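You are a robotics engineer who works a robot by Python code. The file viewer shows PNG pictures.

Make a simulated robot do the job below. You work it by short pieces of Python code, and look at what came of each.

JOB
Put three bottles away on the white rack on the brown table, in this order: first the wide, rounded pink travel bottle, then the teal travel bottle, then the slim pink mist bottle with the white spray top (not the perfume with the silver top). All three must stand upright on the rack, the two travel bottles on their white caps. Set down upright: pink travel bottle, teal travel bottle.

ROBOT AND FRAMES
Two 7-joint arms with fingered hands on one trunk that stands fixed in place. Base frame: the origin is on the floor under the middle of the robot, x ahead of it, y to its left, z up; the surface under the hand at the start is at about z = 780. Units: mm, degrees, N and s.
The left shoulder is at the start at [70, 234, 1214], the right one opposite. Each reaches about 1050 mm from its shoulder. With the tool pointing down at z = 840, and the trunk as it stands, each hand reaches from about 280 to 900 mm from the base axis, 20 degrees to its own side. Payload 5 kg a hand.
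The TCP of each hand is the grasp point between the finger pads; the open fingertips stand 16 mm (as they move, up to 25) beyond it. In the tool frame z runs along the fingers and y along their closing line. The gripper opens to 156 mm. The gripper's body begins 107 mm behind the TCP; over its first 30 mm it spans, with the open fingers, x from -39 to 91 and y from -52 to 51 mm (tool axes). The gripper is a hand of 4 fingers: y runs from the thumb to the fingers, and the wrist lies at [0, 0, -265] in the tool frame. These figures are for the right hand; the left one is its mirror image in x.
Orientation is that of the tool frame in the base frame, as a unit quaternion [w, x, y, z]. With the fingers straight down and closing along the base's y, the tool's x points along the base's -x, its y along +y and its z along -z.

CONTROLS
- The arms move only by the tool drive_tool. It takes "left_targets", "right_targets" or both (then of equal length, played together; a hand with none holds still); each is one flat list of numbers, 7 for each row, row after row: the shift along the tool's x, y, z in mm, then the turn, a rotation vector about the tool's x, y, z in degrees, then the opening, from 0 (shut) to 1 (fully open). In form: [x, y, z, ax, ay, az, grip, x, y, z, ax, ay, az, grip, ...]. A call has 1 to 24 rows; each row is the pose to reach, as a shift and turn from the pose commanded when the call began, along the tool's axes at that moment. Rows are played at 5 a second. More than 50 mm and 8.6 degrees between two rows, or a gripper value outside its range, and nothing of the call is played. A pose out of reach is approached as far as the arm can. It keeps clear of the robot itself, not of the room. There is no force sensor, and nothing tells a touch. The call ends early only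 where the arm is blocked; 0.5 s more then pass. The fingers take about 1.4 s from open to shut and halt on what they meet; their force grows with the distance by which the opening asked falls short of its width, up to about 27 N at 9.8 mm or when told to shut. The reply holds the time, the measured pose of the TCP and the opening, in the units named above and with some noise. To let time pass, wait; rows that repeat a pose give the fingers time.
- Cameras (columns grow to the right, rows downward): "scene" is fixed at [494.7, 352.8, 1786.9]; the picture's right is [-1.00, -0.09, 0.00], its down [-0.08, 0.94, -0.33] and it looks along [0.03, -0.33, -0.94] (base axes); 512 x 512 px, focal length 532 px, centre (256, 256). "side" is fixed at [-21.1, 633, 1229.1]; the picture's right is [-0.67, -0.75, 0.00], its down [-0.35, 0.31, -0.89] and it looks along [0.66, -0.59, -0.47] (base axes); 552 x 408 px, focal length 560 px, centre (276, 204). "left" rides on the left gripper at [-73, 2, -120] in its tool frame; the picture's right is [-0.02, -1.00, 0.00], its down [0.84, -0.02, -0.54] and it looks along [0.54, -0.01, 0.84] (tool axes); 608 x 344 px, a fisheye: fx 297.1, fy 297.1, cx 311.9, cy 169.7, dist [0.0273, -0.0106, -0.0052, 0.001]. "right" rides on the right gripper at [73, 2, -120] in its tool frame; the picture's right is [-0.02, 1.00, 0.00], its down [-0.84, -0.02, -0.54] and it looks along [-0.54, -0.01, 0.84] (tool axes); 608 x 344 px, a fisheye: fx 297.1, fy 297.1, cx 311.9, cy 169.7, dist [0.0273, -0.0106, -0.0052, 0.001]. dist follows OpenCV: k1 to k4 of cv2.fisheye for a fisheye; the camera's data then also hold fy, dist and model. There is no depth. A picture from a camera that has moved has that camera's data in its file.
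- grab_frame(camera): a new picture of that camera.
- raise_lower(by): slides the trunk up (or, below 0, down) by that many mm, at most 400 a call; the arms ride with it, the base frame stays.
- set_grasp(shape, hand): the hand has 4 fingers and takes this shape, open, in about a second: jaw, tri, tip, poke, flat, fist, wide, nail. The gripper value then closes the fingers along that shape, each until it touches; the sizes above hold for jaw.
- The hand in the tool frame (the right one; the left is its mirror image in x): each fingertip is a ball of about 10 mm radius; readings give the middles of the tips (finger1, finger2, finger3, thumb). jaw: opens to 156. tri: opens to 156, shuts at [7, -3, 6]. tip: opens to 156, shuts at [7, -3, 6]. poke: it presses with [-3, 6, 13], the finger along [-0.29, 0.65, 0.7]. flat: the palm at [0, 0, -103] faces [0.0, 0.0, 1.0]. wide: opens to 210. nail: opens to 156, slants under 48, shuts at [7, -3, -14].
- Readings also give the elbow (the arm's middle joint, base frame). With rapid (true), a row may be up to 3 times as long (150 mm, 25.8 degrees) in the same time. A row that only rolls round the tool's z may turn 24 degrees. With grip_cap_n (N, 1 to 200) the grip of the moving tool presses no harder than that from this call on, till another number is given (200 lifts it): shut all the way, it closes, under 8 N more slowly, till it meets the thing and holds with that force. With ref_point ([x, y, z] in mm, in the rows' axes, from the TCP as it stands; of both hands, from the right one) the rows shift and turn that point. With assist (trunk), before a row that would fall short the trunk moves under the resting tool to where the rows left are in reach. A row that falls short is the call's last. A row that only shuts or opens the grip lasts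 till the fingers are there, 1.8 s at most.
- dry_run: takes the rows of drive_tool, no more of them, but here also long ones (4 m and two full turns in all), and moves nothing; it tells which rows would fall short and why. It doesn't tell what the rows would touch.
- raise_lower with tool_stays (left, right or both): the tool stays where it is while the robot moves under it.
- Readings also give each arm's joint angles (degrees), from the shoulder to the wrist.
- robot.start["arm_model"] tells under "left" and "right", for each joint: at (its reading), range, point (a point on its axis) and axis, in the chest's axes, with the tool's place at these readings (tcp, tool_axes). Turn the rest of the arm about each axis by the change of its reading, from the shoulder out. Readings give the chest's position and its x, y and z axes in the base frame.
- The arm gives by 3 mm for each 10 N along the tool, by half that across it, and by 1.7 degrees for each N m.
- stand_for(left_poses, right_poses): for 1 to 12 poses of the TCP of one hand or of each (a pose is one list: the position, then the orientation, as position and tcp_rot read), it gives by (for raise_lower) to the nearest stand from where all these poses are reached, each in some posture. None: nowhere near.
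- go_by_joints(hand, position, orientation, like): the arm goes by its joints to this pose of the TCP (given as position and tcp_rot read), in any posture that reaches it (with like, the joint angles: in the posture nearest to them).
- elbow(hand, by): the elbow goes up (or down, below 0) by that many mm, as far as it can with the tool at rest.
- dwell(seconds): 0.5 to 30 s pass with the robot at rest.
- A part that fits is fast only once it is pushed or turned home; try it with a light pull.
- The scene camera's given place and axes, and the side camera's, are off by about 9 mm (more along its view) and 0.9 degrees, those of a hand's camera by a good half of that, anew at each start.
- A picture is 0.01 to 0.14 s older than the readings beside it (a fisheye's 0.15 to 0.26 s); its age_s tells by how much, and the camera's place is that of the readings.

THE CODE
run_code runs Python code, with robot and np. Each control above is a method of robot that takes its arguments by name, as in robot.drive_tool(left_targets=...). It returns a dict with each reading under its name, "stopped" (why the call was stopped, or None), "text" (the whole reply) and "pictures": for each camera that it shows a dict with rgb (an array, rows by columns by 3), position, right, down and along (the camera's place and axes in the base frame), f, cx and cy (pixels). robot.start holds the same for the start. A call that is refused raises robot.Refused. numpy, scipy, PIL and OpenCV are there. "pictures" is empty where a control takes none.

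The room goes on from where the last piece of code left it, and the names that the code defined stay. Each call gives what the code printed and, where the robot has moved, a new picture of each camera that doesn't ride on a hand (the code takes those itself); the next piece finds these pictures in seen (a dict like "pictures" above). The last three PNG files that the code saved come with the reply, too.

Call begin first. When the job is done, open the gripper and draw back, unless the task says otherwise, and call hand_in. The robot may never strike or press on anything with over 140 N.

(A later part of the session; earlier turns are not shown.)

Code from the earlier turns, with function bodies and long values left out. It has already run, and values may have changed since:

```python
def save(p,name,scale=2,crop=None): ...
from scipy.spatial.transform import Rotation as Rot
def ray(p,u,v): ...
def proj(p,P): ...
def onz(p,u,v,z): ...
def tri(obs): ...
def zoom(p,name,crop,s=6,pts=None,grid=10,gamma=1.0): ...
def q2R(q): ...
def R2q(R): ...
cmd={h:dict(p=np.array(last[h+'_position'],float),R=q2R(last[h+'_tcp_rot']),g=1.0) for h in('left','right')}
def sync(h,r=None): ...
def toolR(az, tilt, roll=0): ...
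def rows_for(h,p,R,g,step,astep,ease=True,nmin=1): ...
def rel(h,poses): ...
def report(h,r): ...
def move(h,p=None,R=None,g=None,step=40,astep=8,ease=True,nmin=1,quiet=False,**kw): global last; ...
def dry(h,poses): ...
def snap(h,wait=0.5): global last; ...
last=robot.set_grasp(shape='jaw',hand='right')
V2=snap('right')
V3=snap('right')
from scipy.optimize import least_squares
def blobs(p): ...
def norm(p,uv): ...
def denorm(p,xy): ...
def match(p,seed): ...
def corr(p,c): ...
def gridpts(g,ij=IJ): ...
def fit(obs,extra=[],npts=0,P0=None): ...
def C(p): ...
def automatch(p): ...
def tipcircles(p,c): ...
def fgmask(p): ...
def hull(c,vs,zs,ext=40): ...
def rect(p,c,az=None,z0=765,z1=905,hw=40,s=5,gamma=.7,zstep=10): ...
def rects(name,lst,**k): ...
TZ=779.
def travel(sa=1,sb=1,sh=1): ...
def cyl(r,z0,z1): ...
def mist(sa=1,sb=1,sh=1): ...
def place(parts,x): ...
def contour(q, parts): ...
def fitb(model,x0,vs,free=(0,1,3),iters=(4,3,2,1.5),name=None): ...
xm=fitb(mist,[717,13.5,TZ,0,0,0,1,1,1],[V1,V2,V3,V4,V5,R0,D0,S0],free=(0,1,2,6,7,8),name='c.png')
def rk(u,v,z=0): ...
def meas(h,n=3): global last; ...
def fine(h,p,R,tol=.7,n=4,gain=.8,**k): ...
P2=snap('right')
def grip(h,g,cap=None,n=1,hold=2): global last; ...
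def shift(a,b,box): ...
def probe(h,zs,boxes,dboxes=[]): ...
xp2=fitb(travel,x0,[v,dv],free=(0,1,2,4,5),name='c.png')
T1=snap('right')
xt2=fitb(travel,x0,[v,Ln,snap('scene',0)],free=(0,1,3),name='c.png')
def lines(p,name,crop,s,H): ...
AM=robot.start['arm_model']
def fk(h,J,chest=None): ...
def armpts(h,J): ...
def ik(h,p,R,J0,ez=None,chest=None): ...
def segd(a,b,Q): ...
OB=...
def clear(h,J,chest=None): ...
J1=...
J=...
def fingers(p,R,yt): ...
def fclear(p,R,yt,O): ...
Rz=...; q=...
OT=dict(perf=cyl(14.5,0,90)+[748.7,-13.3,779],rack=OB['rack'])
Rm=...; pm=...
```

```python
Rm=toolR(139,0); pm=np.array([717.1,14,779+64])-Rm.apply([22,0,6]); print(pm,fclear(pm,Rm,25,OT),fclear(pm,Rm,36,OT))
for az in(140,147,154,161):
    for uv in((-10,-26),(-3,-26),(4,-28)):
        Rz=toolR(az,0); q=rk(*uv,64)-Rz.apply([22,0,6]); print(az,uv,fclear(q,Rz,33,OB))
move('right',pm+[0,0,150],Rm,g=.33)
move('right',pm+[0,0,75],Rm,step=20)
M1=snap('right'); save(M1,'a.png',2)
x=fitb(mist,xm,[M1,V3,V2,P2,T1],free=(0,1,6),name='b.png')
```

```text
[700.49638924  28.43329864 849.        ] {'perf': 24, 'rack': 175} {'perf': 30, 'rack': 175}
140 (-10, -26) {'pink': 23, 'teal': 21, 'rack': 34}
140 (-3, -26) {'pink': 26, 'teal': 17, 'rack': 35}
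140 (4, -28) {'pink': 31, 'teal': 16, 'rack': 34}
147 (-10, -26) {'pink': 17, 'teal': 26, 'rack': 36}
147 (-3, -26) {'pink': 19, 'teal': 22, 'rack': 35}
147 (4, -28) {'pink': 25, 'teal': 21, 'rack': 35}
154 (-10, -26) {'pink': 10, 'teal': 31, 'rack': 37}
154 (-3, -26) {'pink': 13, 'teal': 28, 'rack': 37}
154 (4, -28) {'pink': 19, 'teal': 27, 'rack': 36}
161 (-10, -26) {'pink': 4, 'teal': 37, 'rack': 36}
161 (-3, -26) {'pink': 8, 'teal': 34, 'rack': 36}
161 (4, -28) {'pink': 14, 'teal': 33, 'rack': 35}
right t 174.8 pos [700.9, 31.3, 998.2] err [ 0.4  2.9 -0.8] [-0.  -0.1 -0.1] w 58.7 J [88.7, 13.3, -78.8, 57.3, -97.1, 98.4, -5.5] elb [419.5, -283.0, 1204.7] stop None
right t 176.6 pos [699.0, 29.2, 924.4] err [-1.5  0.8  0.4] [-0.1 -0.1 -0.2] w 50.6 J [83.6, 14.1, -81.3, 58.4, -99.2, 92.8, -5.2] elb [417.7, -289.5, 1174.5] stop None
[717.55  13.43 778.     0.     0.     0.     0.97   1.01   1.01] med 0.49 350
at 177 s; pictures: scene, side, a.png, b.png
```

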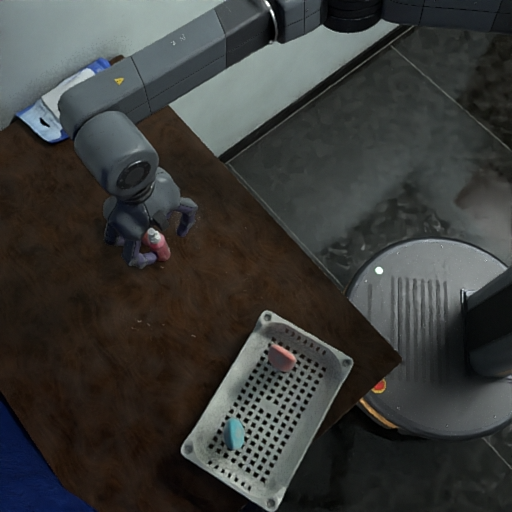

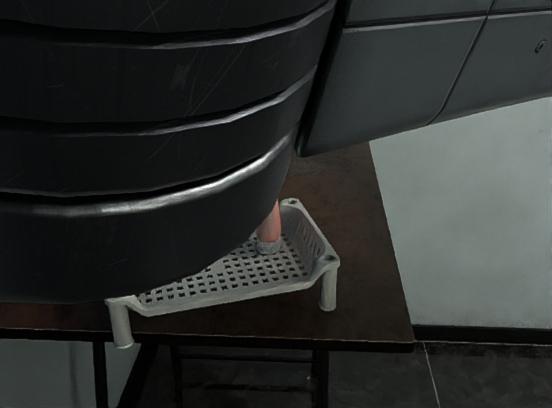

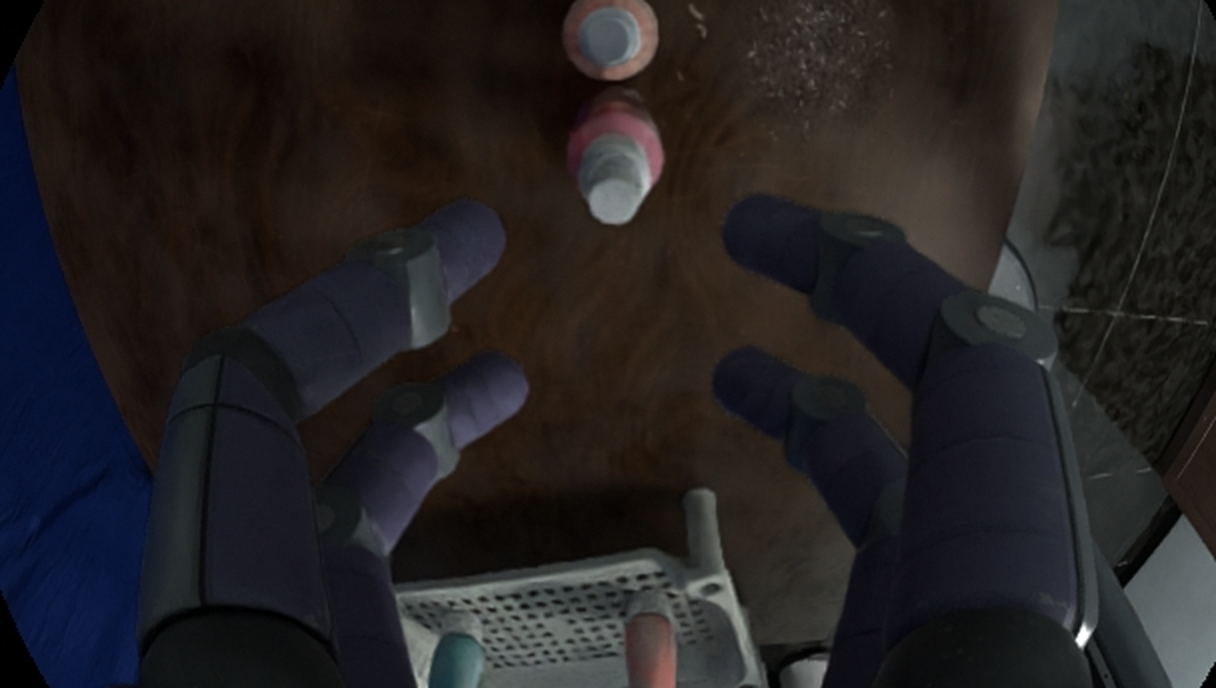

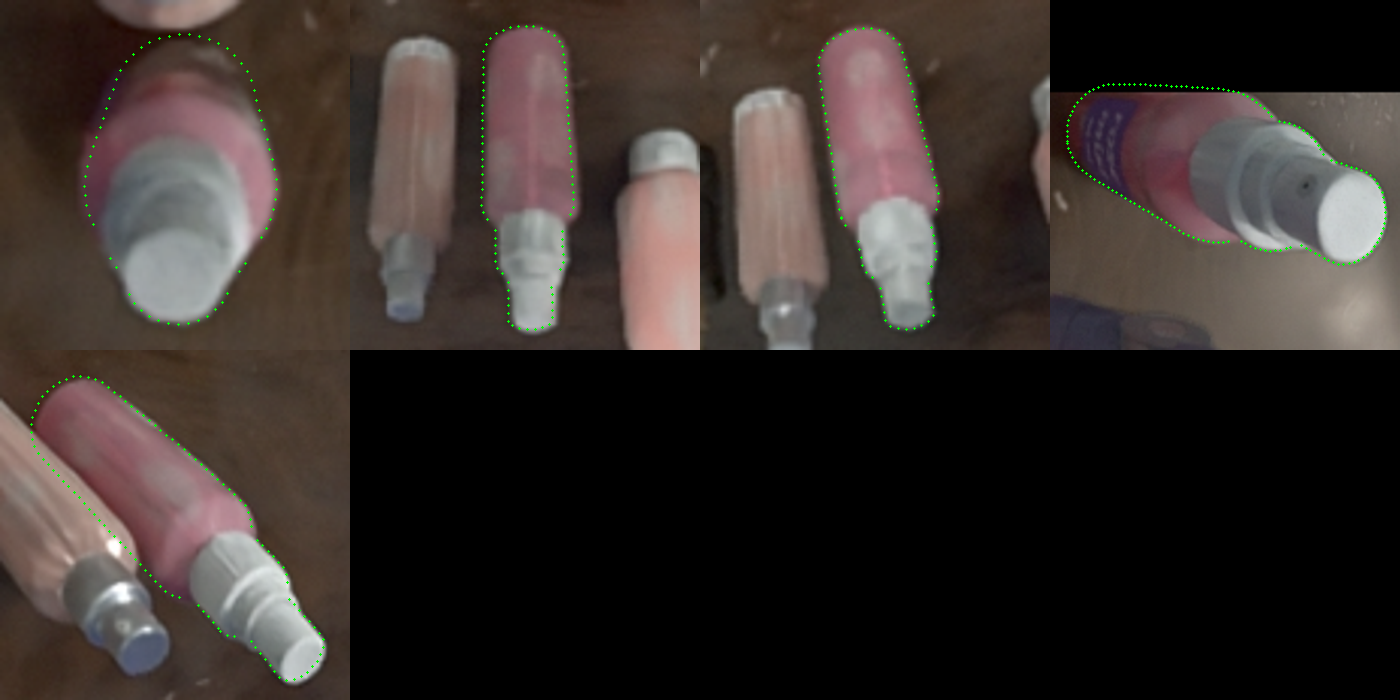

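```python
pm=np.array([717.4,13.7,779+64])-Rm.apply([21.5,0,6])
move('right',pm+[0,0,25],Rm,step=12)
fine('right',pm,Rm,step=8,tol=.9,n=2)
M2=snap('right')
x=fitb(mist,xm,[M2],free=(0,1),name='b.png')
print('bottle axis in tool',M2['tR'].inv().apply(np.r_[x[:2],843]-M2['tp']))
zoom(M2,'a.png',(220,10,400,190),6,pts=tipcircles(M2,C(M2)),gamma=.7)
```

```text
right t 178.7 pos [701.0, 28.2, 873.7] err [-0.2  0.4 -0.3] [-0.1  0.  -0.2] w 50.6 J [80.4, 13.5, -82.9, 56.8, -100.6, 88.9, -6.0] elb [411.9, -282.1, 1153.9] stop None
 err [-0.3  0.5 -0.2] [-0.04 -0.11 -0.22]
at [700.8  28.3 848.8] [78.8, 13.2, -83.7, 56.0, -101.3, 86.9, -6.4] [[21.9, 34.7, 5.8], [-21.3, 35.0, 5.6], [-21.4, -35.0, 6.5], [21.5, -35.9, 6.8]]
[717.92  14.91 778.     0.     0.     0.     0.98   1.01   1.01] med 0.27 90
bottle axis in tool [21.54250978 -1.21548431  5.84119492]
at 182 s; pictures: scene, side, b.png, a.png
```

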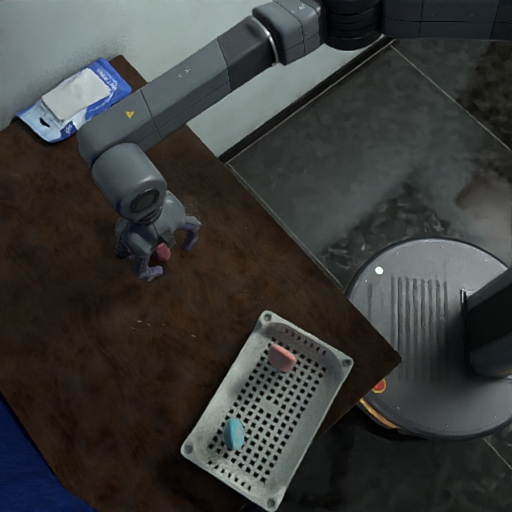

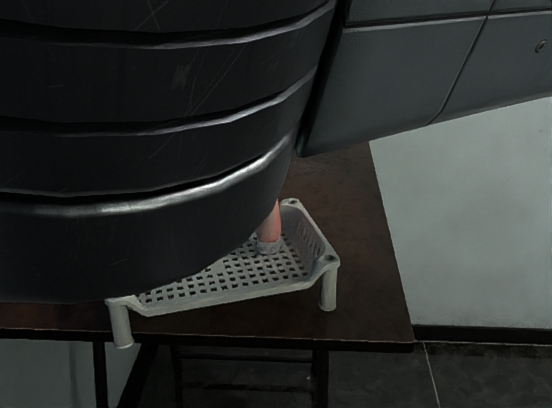

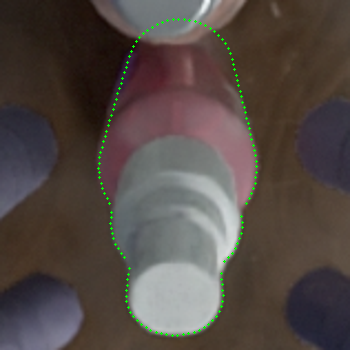

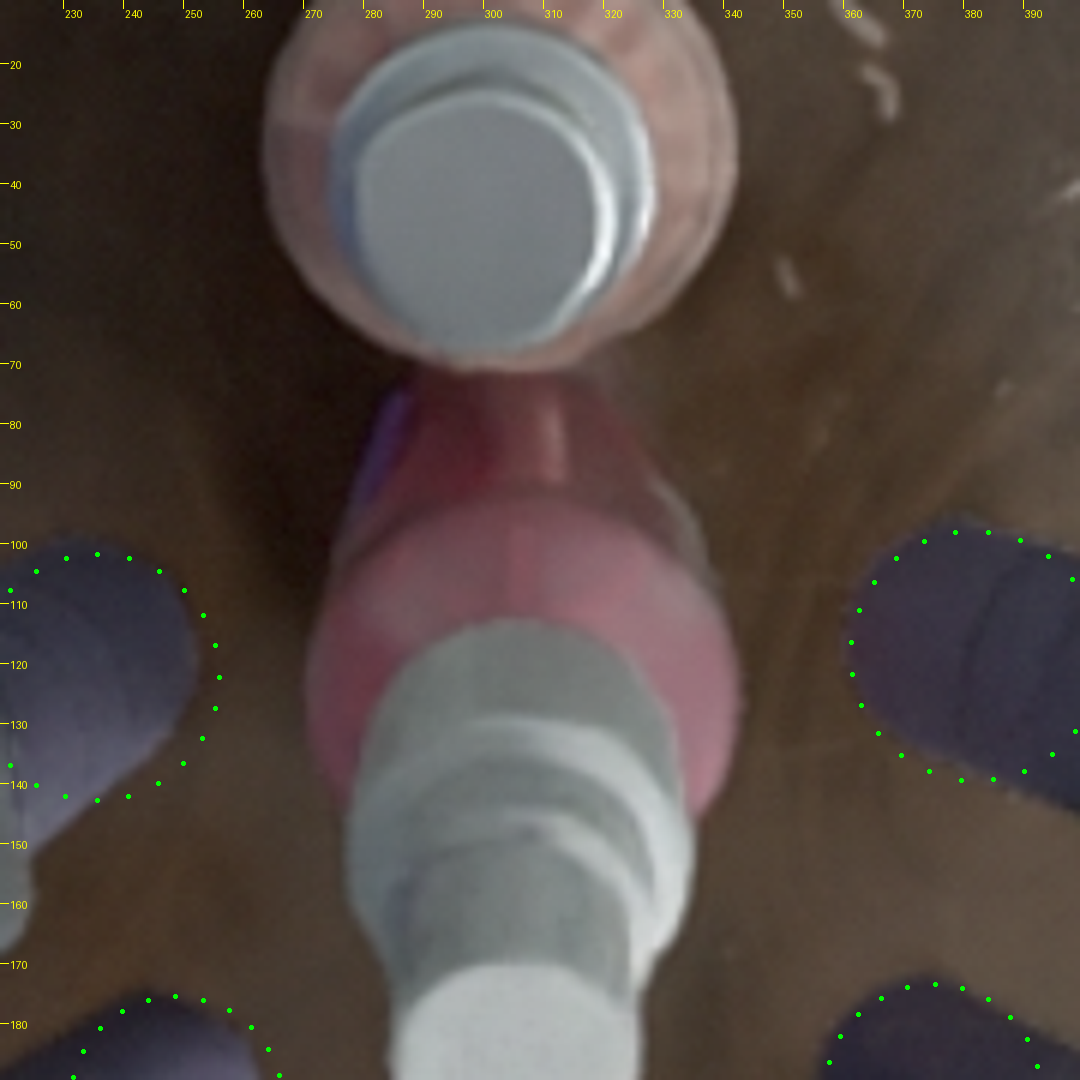

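```python
grip('right',.25,cap=6)
grip('right',0,cap=6,hold=4)
M3=snap('right'); save(M3,'a.png',2)
grip('right',0,cap=12,hold=3)
M4=snap('right'); save(M4,'b.png',2)
bx=(280,140,335,208)
print(shift(M2,M3,bx),shift(M2,M4,bx),shift(M2,M4,(265,5,340,70)))
```

```text
w 38.6 [[22.0, 28.6, 5.9], [-21.1, 30.1, 5.7], [-22.2, -28.8, 6.0], [22.0, -29.1, 7.2]] [700.9, 28.3, 848.8] None
w 18.6 [[22.0, 27.0, 5.8], [-22.2, 8.8, 7.2], [-21.7, -9.1, 6.7], [21.9, -24.4, 6.6]] [700.9, 28.2, 848.8] None
w 17.6 [[21.4, 24.3, 5.8], [-22.1, 6.5, 4.5], [-21.8, -7.0, 4.8], [22.4, -23.0, 6.6]] [700.9, 28.3, 848.6] None
[4.09 3.05] [4.3  3.06] [0.23 0.18]
at 186 s; pictures: scene, side, a.png, b.png
```

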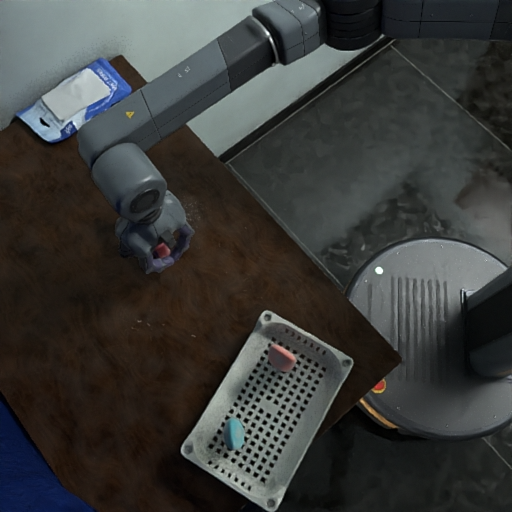

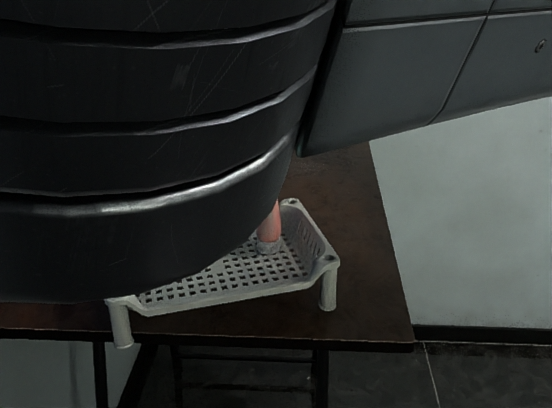

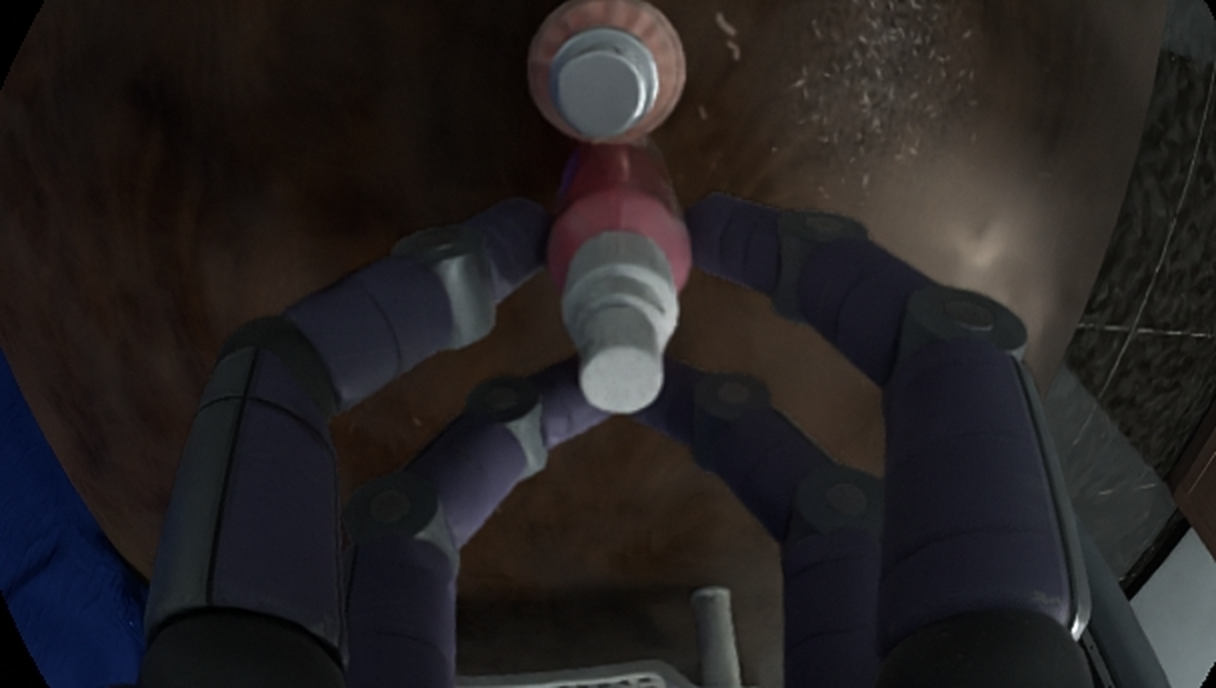

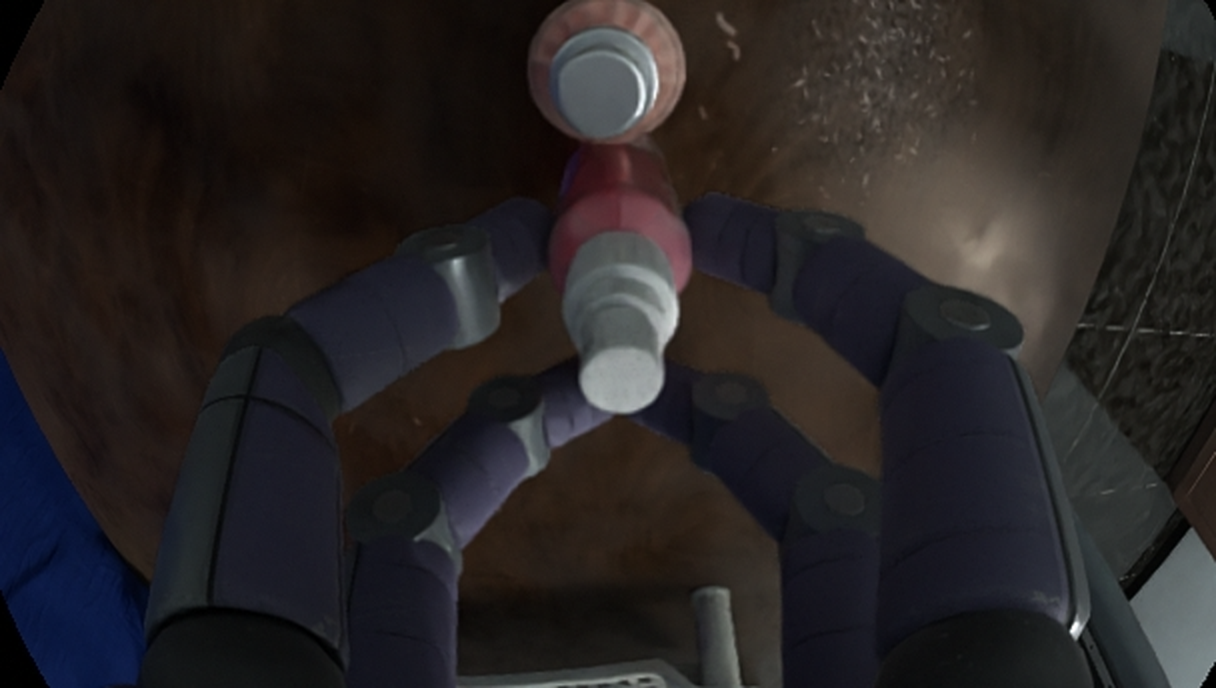

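```python
hb=848.7-TZ
move('right',cmd['right']['p']+[0,0,4.5],step=2)
M5=snap('right'); print(shift(M4,M5,bx))
move('right',cmd['right']['p']+Rm.apply([-25,0,0]),step=6)
M6=snap('right'); print(shift(M4,M6,bx))
M7=snap('right',8); print(shift(M4,M7,bx),last['right_fingertips']); save(M7,'a.png',2)
```

```text
right t 187.2 pos [700.7, 29.1, 852.8] err [-0.5  1.3 -0.7] [-0.  -0.1 -0.2] w 17.6 J [79.1, 13.3, -83.5, 56.3, -101.2, 87.3, -6.2] elb [413.5, -283.2, 1145.6] stop None
[0.52 4.53]
right t 189.4 pos [682.7, 45.4, 853.3] err [ 0.4  1.2 -0.2] [-0.1 -0.1 -0.2] w 17.6 J [78.8, 13.3, -83.8, 59.5, -101.3, 87.5, -3.0] elb [411.9, -284.4, 1143.9] stop None
[0.54 4.73]
[6.91 3.8 ] [[22.3, 25.2, 6.1], [-22.1, 6.5, 4.5], [-21.8, -7.0, 4.8], [21.8, -21.4, 5.4]]
at 198 s; pictures: scene, side, a.png
```

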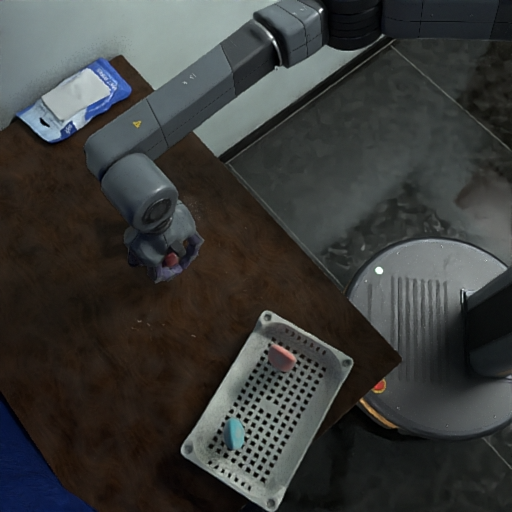

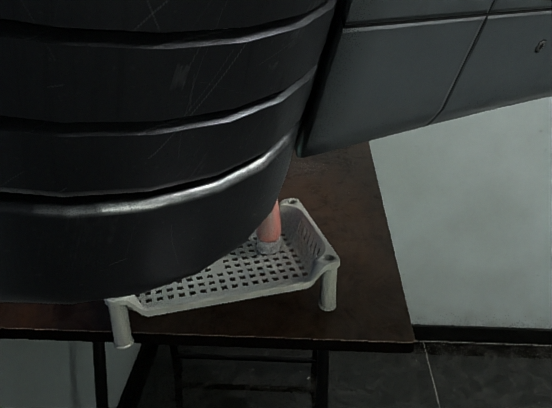

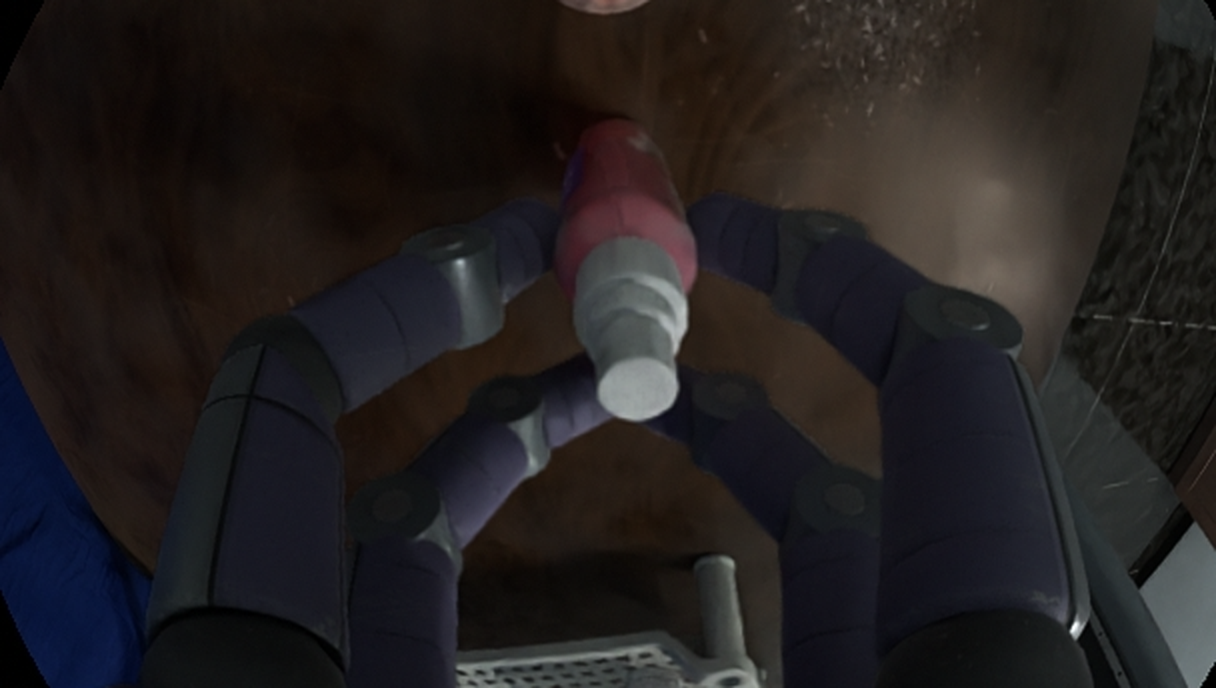

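```python
def inhand(v,x0=None,name=None,others=[]):
    x=xm.copy(); x[:3]=v['tp']+v['tR'].apply([22,1,hb]) if x0 is None else x0[:3]
    if x0 is not None: x[4:6]=x0[4:6]
    x=fitb(mist,x,[v]+others,free=(0,1,2,4,5),iters=(6,5,4,3,2),name=name)
    ax=Rot.from_rotvec([x[4],x[5],0],degrees=True).apply([0,0,1])
    print('  base in tool',v['tR'].inv().apply(x[:3]-v['tp']).round(1),'lean in tool deg',np.degrees(v['tR'].inv().apply(ax))[:2].round(1)); return x
inhand(M4);inhand(M6);inhand(M7,name='b.png')
for i in range(3):
    v=snap('right',3); print(shift(M7,v,(287,145,345,212)),last['right_fingertips'])
save(v,'a.png',2)
```

```text
[716.03  15.35 778.32   0.     0.52   0.09   0.98   1.01   1.01] med 0.43 106
  base in tool [19.8 -0.2 70.2] lean in tool deg [0.5 0.3]
[700.12  30.64 782.26   0.    -0.89  -2.02   0.98   1.01   1.01] med 0.44 132
  base in tool [22.6 -0.1 70.7] lean in tool deg [-2.   0.6]
[700.4   31.01 782.1    0.     0.18  -2.83   0.98   1.01   1.01] med 0.5 124
  base in tool [22.7 -0.6 70.8] lean in tool deg [-1.9  2. ]
[-1.77  0.56] [[22.3, 25.2, 6.1], [-22.1, 6.5, 4.5], [-21.8, -7.0, 4.8], [21.8, -21.4, 5.4]]
[-1.75  0.53] [[22.3, 25.2, 6.1], [-22.1, 6.5, 4.5], [-21.8, -7.0, 4.8], [21.8, -21.4, 5.4]]
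[-1.75  0.55] [[22.3, 25.2, 6.1], [-22.1, 6.5, 4.5], [-21.8, -7.0, 4.8], [21.8, -21.4, 5.4]]
at 207 s; pictures: scene, side, b.png, a.png
```

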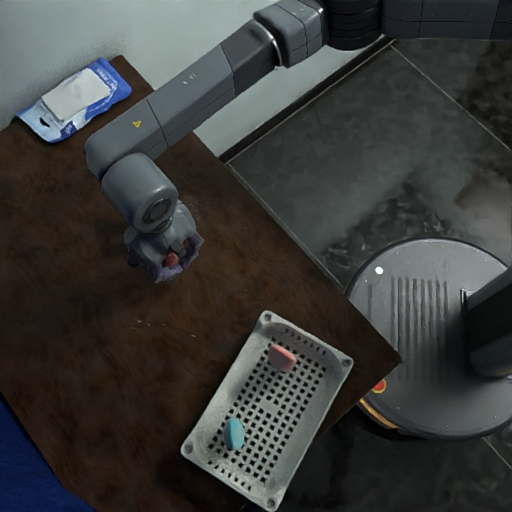

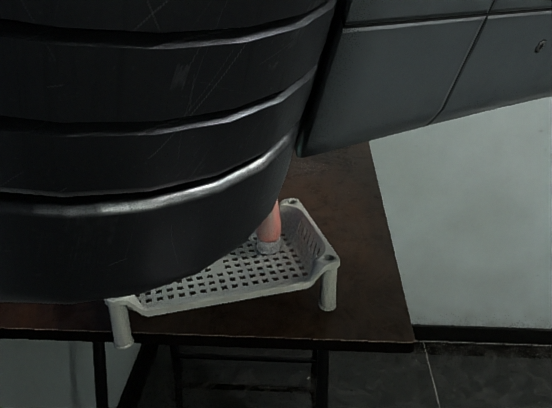

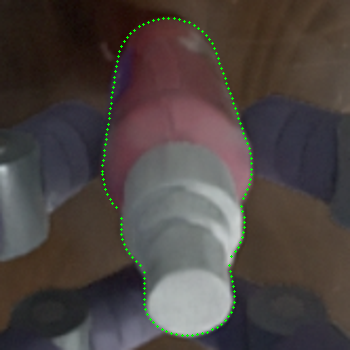

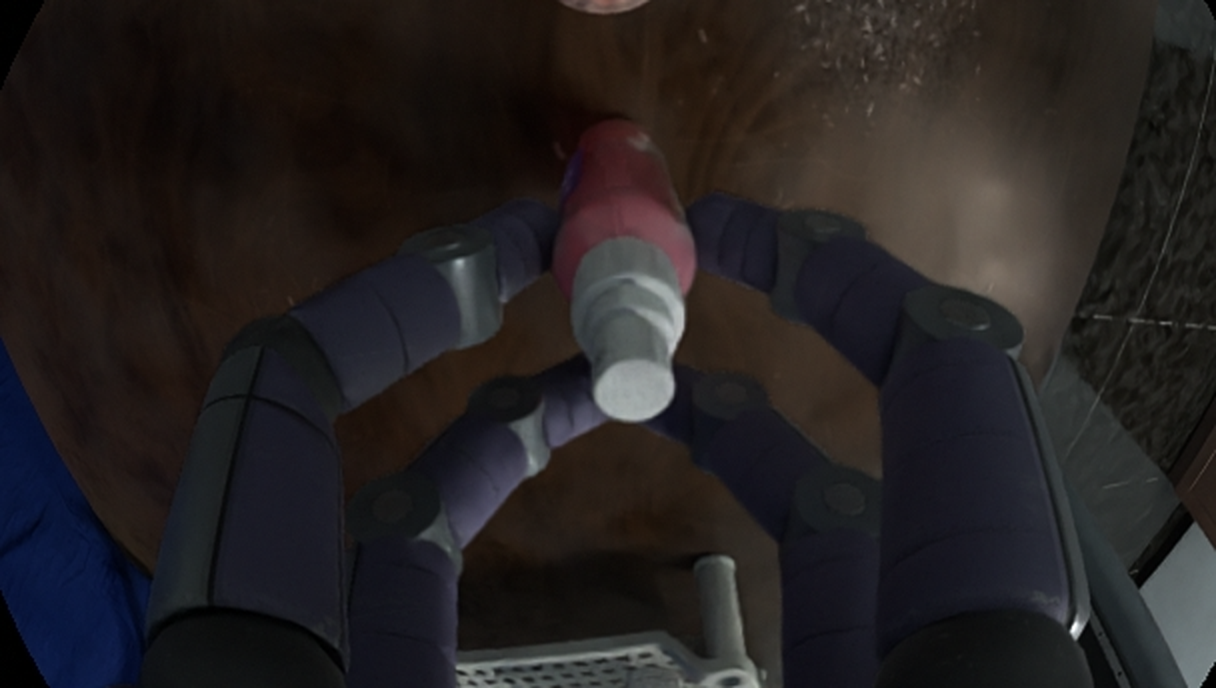

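```python
Rz=toolR(143,0); q=rk(0,-27,0)-Rz.apply([22,0,0]); print(q,fclear(q+[0,0,hb],Rz,35,OB))
move('right',cmd['right']['p']+[0,0,40],step=10)
v=snap('right'); s=shift(M7,v,(287,145,345,212)); print(s); assert s is not None and np.abs(s).max()<8
move('right',(672,55,1025),step=18)
v=snap('right'); s=shift(M7,v,(287,145,345,212)); print(s); assert s is not None and np.abs(s).max()<8
move('right',q+[0,0,210],Rz,step=24,astep=4)
v=snap('right'); print(shift(M7,v,(295,160,335,205))); save(v,'a.png',2); inhand(v,name='b.png')
```

```text
[444.58780754 313.92647353 814.23569186] {'pink': 25, 'teal': 18, 'rack': 34}
right t 208.4 pos [681.9, 46.3, 892.8] err [-0.4  2.1 -0.7] [-0.  -0.1 -0.2] w 17.3 J [81.5, 13.7, -82.6, 60.6, -100.0, 90.6, -2.5] elb [416.6, -286.6, 1159.6] stop None
[-1.7   0.54]
right t 211.6 pos [672.8, 56.4, 1024.8] err [ 0.8  1.4 -0.2] [-0.  -0.1 -0.2] w 17.2 J [90.5, 12.4, -78.4, 61.0, -95.5, 100.4, -0.6] elb [419.5, -278.7, 1218.5] stop None
[-1.71  0.58]
right t 217.2 pos [445.5, 315.4, 1024.2] err [ 0.9  1.5 -0. ] [0.  0.1 0.2] w 17.2 J [91.5, -16.6, -80.5, 62.1, -92.9, 98.7, 25.5] elb [398.7, -105.6, 1225.7] stop None
[-1.93  0.98]
[464.45 301.68 954.34   0.     0.52  -2.62   0.98   1.01   1.01] med 0.4 124
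  base in tool [23.5 -0.4 69.8] lean in tool deg [-1.9  2. ]
at 218 s; pictures: scene, side, a.png, b.png
```

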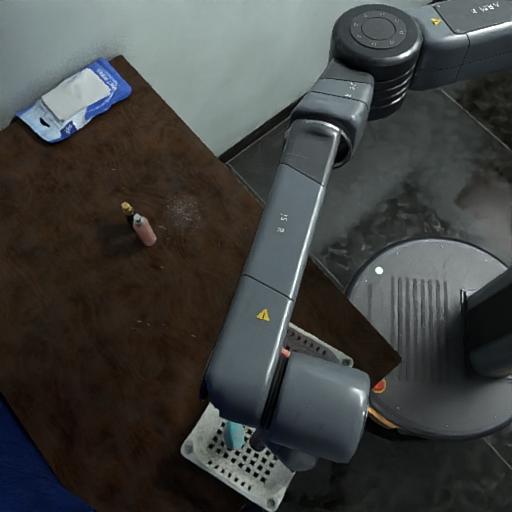

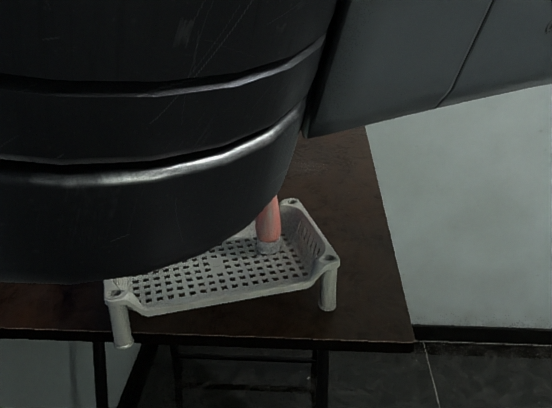

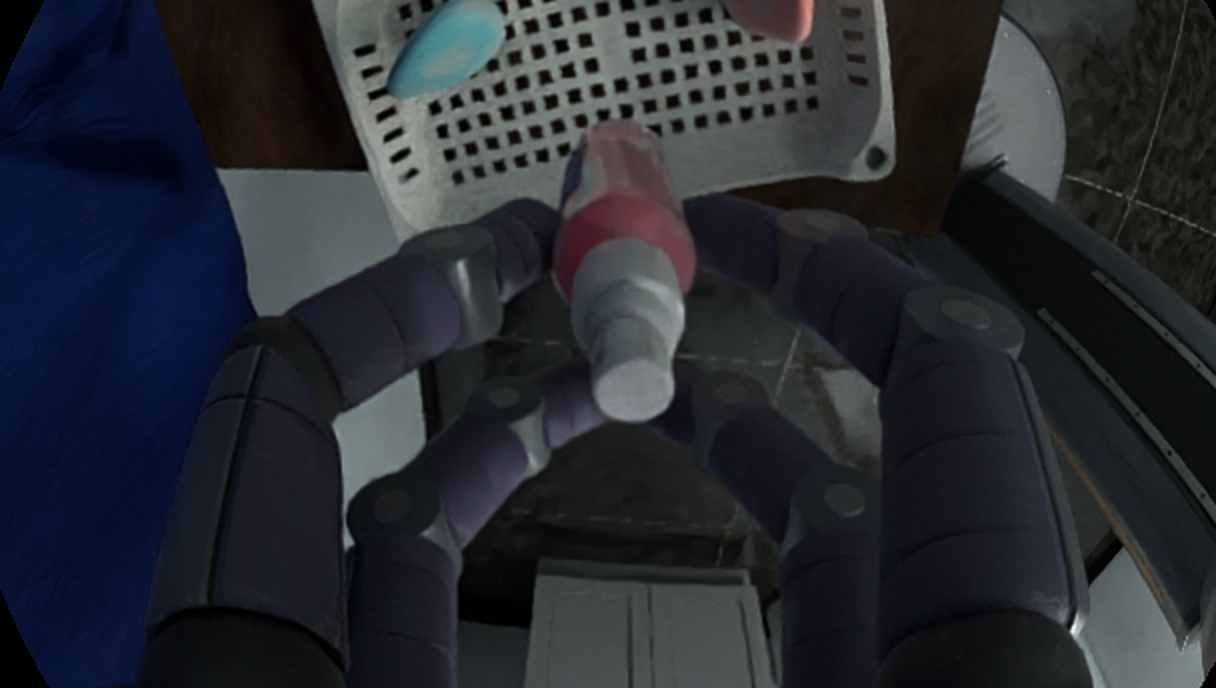

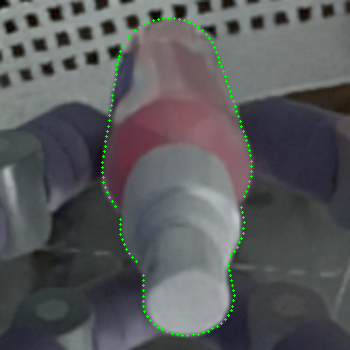

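```python
Rz2=Rot.from_rotvec([-.2,2.4,0],degrees=True)*Rz; bt=np.array([23.2,-.4,70.3])
q=rk(0,-27,0)-Rz2.apply(bt); print(q,fclear(q,Rz2,35,OB))
move('right',q+[0,0,120],Rz2,step=18)
move('right',q+[0,0,55],Rz2,step=14)
move('right',q+[0,0,12],Rz2,step=10)
v=snap('right'); save(v,'a.png',2); dv=snap('side',0); Ln=snap('left',0); save(Ln,'c.png',2)
x=inhand(v,name='b.png',others=[dv,Ln])
```

```text
[446.3480378  314.57580726 885.2119563 ] {'pink': 24, 'teal': 15, 'rack': 38}
right t 218.5 pos [446.5, 316.1, 1004.3] err [ 0.2  1.5 -0.9] [-0.  -0.2  0.2] w 17.2 J [89.7, -17.0, -81.4, 60.2, -92.5, 98.1, 24.1] elb [399.6, -101.0, 1214.2] stop None
right t 220.2 pos [445.8, 313.6, 938.7] err [-0.5 -1.  -1.5] [-0.  -0.2  0.1] w 17.3 J [85.1, -16.1, -85.8, 61.5, -94.7, 93.2, 24.3] elb [397.8, -104.9, 1186.7] stop None
right t 221.9 pos [447.4, 314.4, 896.1] err [ 1.1 -0.2 -1.1] [-0.  -0.2  0.1] w 17.2 J [82.1, -16.1, -88.7, 60.8, -96.2, 90.0, 23.7] elb [394.8, -103.3, 1168.8] stop None
[461.72 301.22 823.53   0.    -0.46  -0.46   0.98   1.01   1.01] med 0.55 190
  base in tool [21.3  0.  72.2] lean in tool deg [-2.3  1.4]
at 222 s; pictures: scene, side, a.png, c.png, b.png
```

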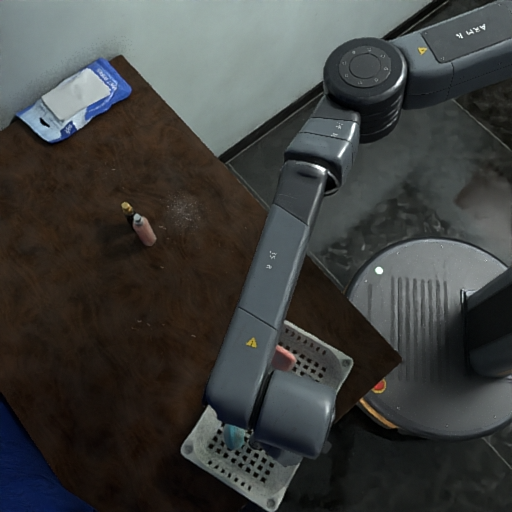

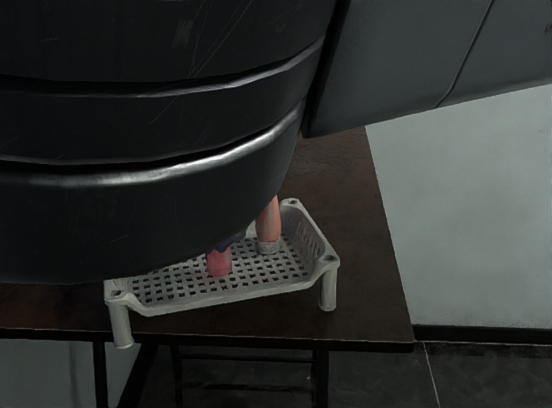

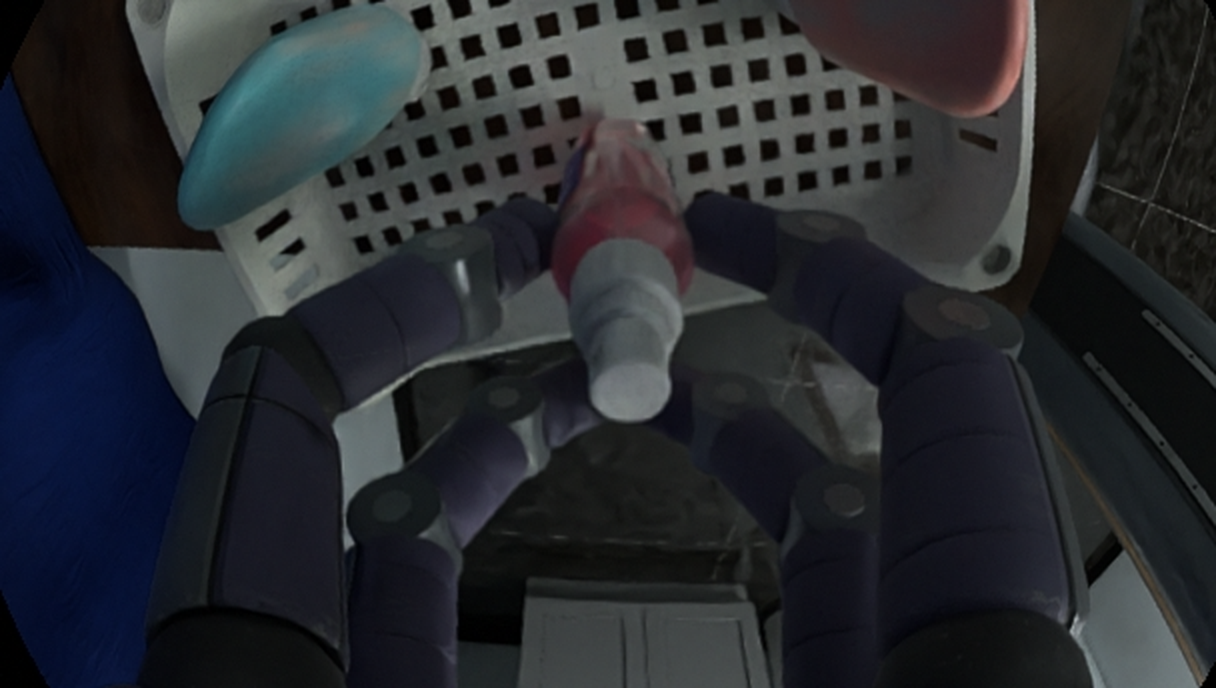

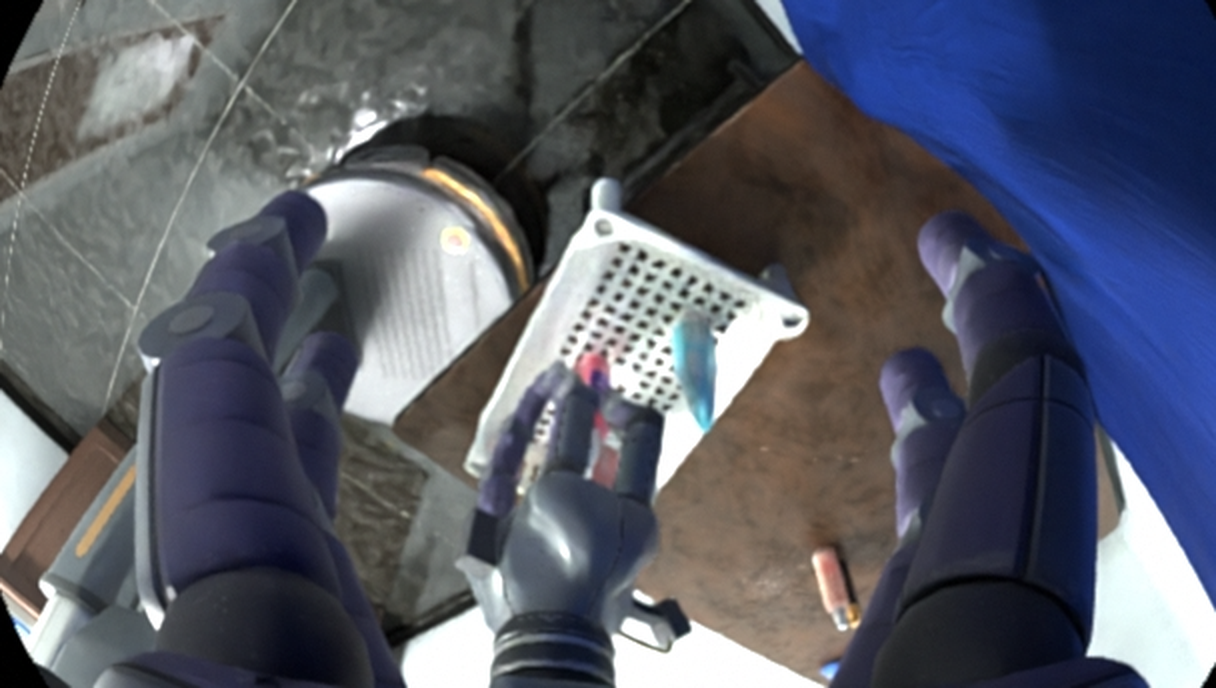

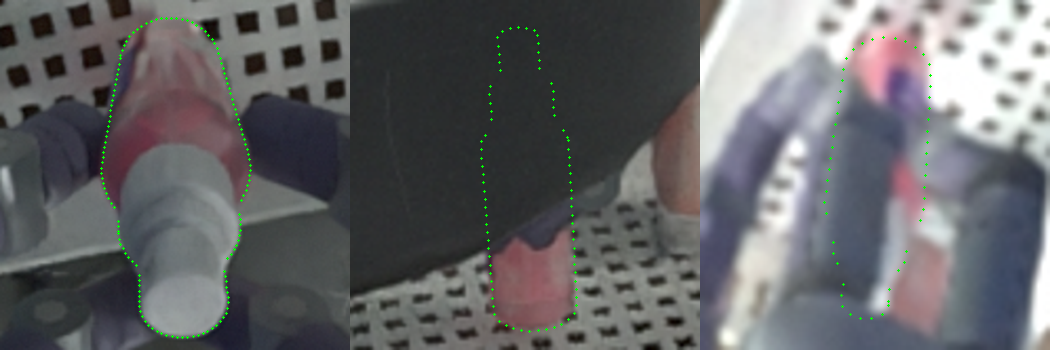

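```python
move('right',q+[0,0,4.5],Rz2,step=4)
v,dv=probe('right',[888,887,886,885,884,883],[(298,165,332,203),(345,30,440,90)],[(211,256,229,275),(290,240,345,315)])
save(v,'a.png',2)
```

```text
right t 223.3 pos [446.9, 315.3, 888.6] err [ 0.6  0.7 -1.1] [-0.  -0.2  0.1] w 17.2 J [81.6, -16.3, -89.2, 60.5, -96.5, 89.5, 23.6] elb [393.9, -104.9, 1163.0] stop None
888 [446.2, 315.3, 888.2] [array([-0.26,  0.19], dtype=float32), array([-0.18,  0.36], dtype=float32)] [array([0.32, 1.45], dtype=float32), array([-0.03,  0.01], dtype=float32)] 5.2
887 [447.0, 314.0, 886.4] [array([-0.27,  0.06], dtype=float32), array([0.12, 1.66], dtype=float32)] [array([0.42, 1.71], dtype=float32), array([-0.04,  0.05], dtype=float32)] 5.2
886 [446.5, 315.4, 884.7] [array([0.34, 0.15], dtype=float32), array([0.48, 0.87], dtype=float32)] [array([0.4, 2.5], dtype=float32), array([-0.02,  0.06], dtype=float32)] 5.2
885 [446.5, 315.7, 884.2] [array([0.44, 0.08], dtype=float32), array([0.9 , 1.27], dtype=float32)] [array([0.24, 2.9 ], dtype=float32), array([-0.08,  0.14], dtype=float32)] 5.2
884 [446.7, 315.3, 884.2] [array([0.64, 0.45], dtype=float32), array([0.69, 1.63], dtype=float32)] [array([0.53, 2.77], dtype=float32), array([-0.08,  0.15], dtype=float32)] 5.2
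883 [445.6, 315.5, 883.6] [array([-0.44,  1.06], dtype=float32), array([1.02, 1.56], dtype=float32)] [array([0.11, 3.38], dtype=float32), array([-0.09,  0.16], dtype=float32)] 5.2
at 230 s; pictures: scene, side, a.png
```

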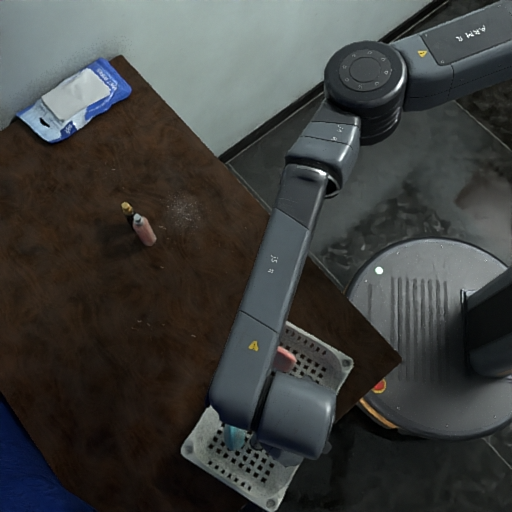

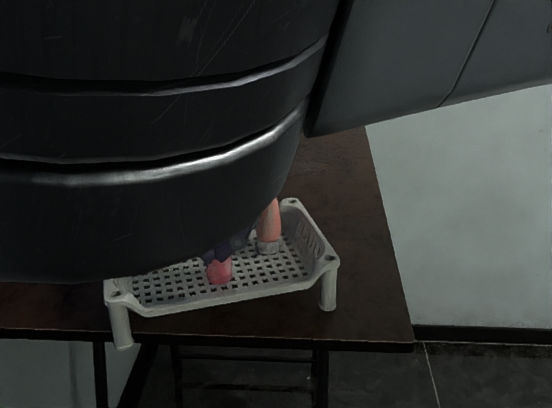

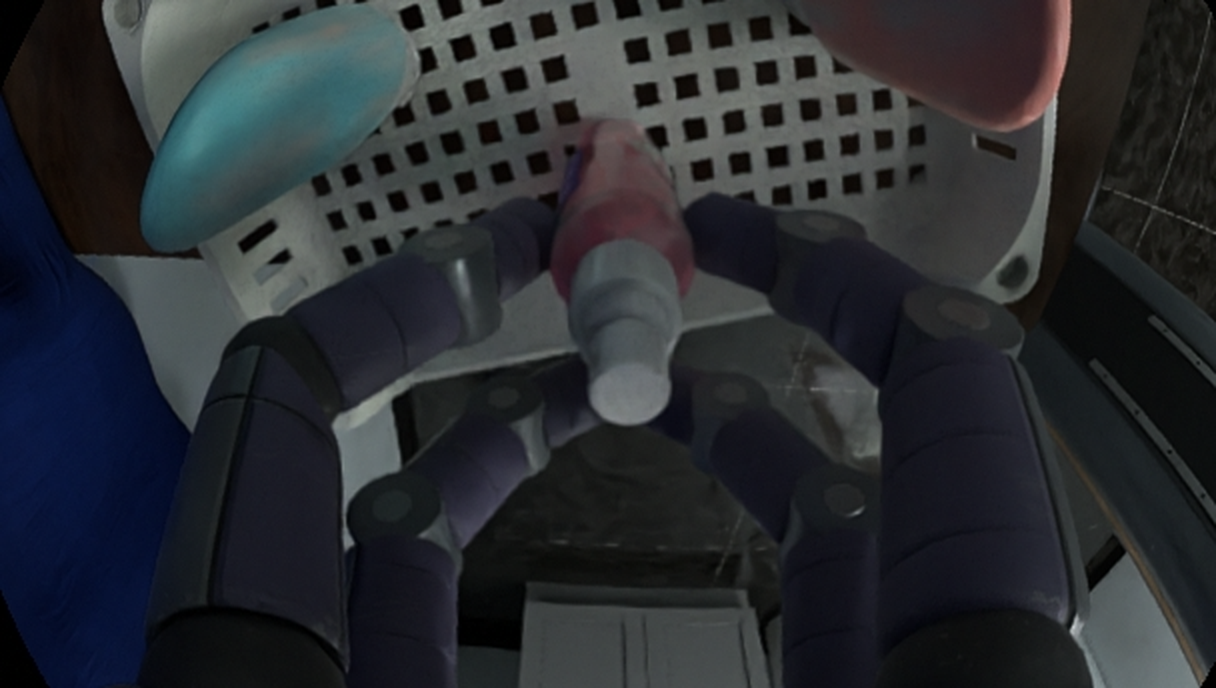

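```python
p=cmd['right']['p'].copy();p[2]=884; move('right',p,step=2)
grip('right',0,cap=4,hold=2)
grip('right',.25,n=10)
v=snap('right'); save(v,'a.png',2)
grip('right',.33,n=4)
v=snap('right',1.5); save(v,'b.png',2); x=inhand(v,name='c.png')
```

```text
right t 230.4 pos [446.2, 314.8, 884.2] err [-0.1  0.2  0.2] [ 0.  -0.4  0.2] w 17.2 J [81.4, -16.2, -89.5, 60.7, -96.7, 89.1, 23.8] elb [396.7, -103.6, 1160.9] stop None
w 17.2 [[21.9, 25.3, 5.7], [-21.9, 7.7, 5.9], [-23.1, -8.0, 4.6], [22.4, -22.1, 6.1]] [446.1, 315.1, 884.2] None
w 38.5 [[22.6, 28.0, 5.8], [-21.8, 28.6, 6.2], [-22.1, -28.8, 6.3], [21.8, -29.0, 5.8]] [445.9, 314.1, 883.6] None
w 51.4 [[22.2, 35.2, 6.5], [-21.4, 34.4, 6.6], [-22.4, -35.3, 7.2], [21.9, -34.8, 6.7]] [445.9, 314.1, 883.5] None
[462.38 302.49 812.12   0.    -0.01  -1.32   0.98   1.01   1.01] med 0.42 115
  base in tool [22.2 -2.5 70.7] lean in tool deg [-2.7  2.3]
at 238 s; pictures: scene, side, a.png, b.png, c.png
```

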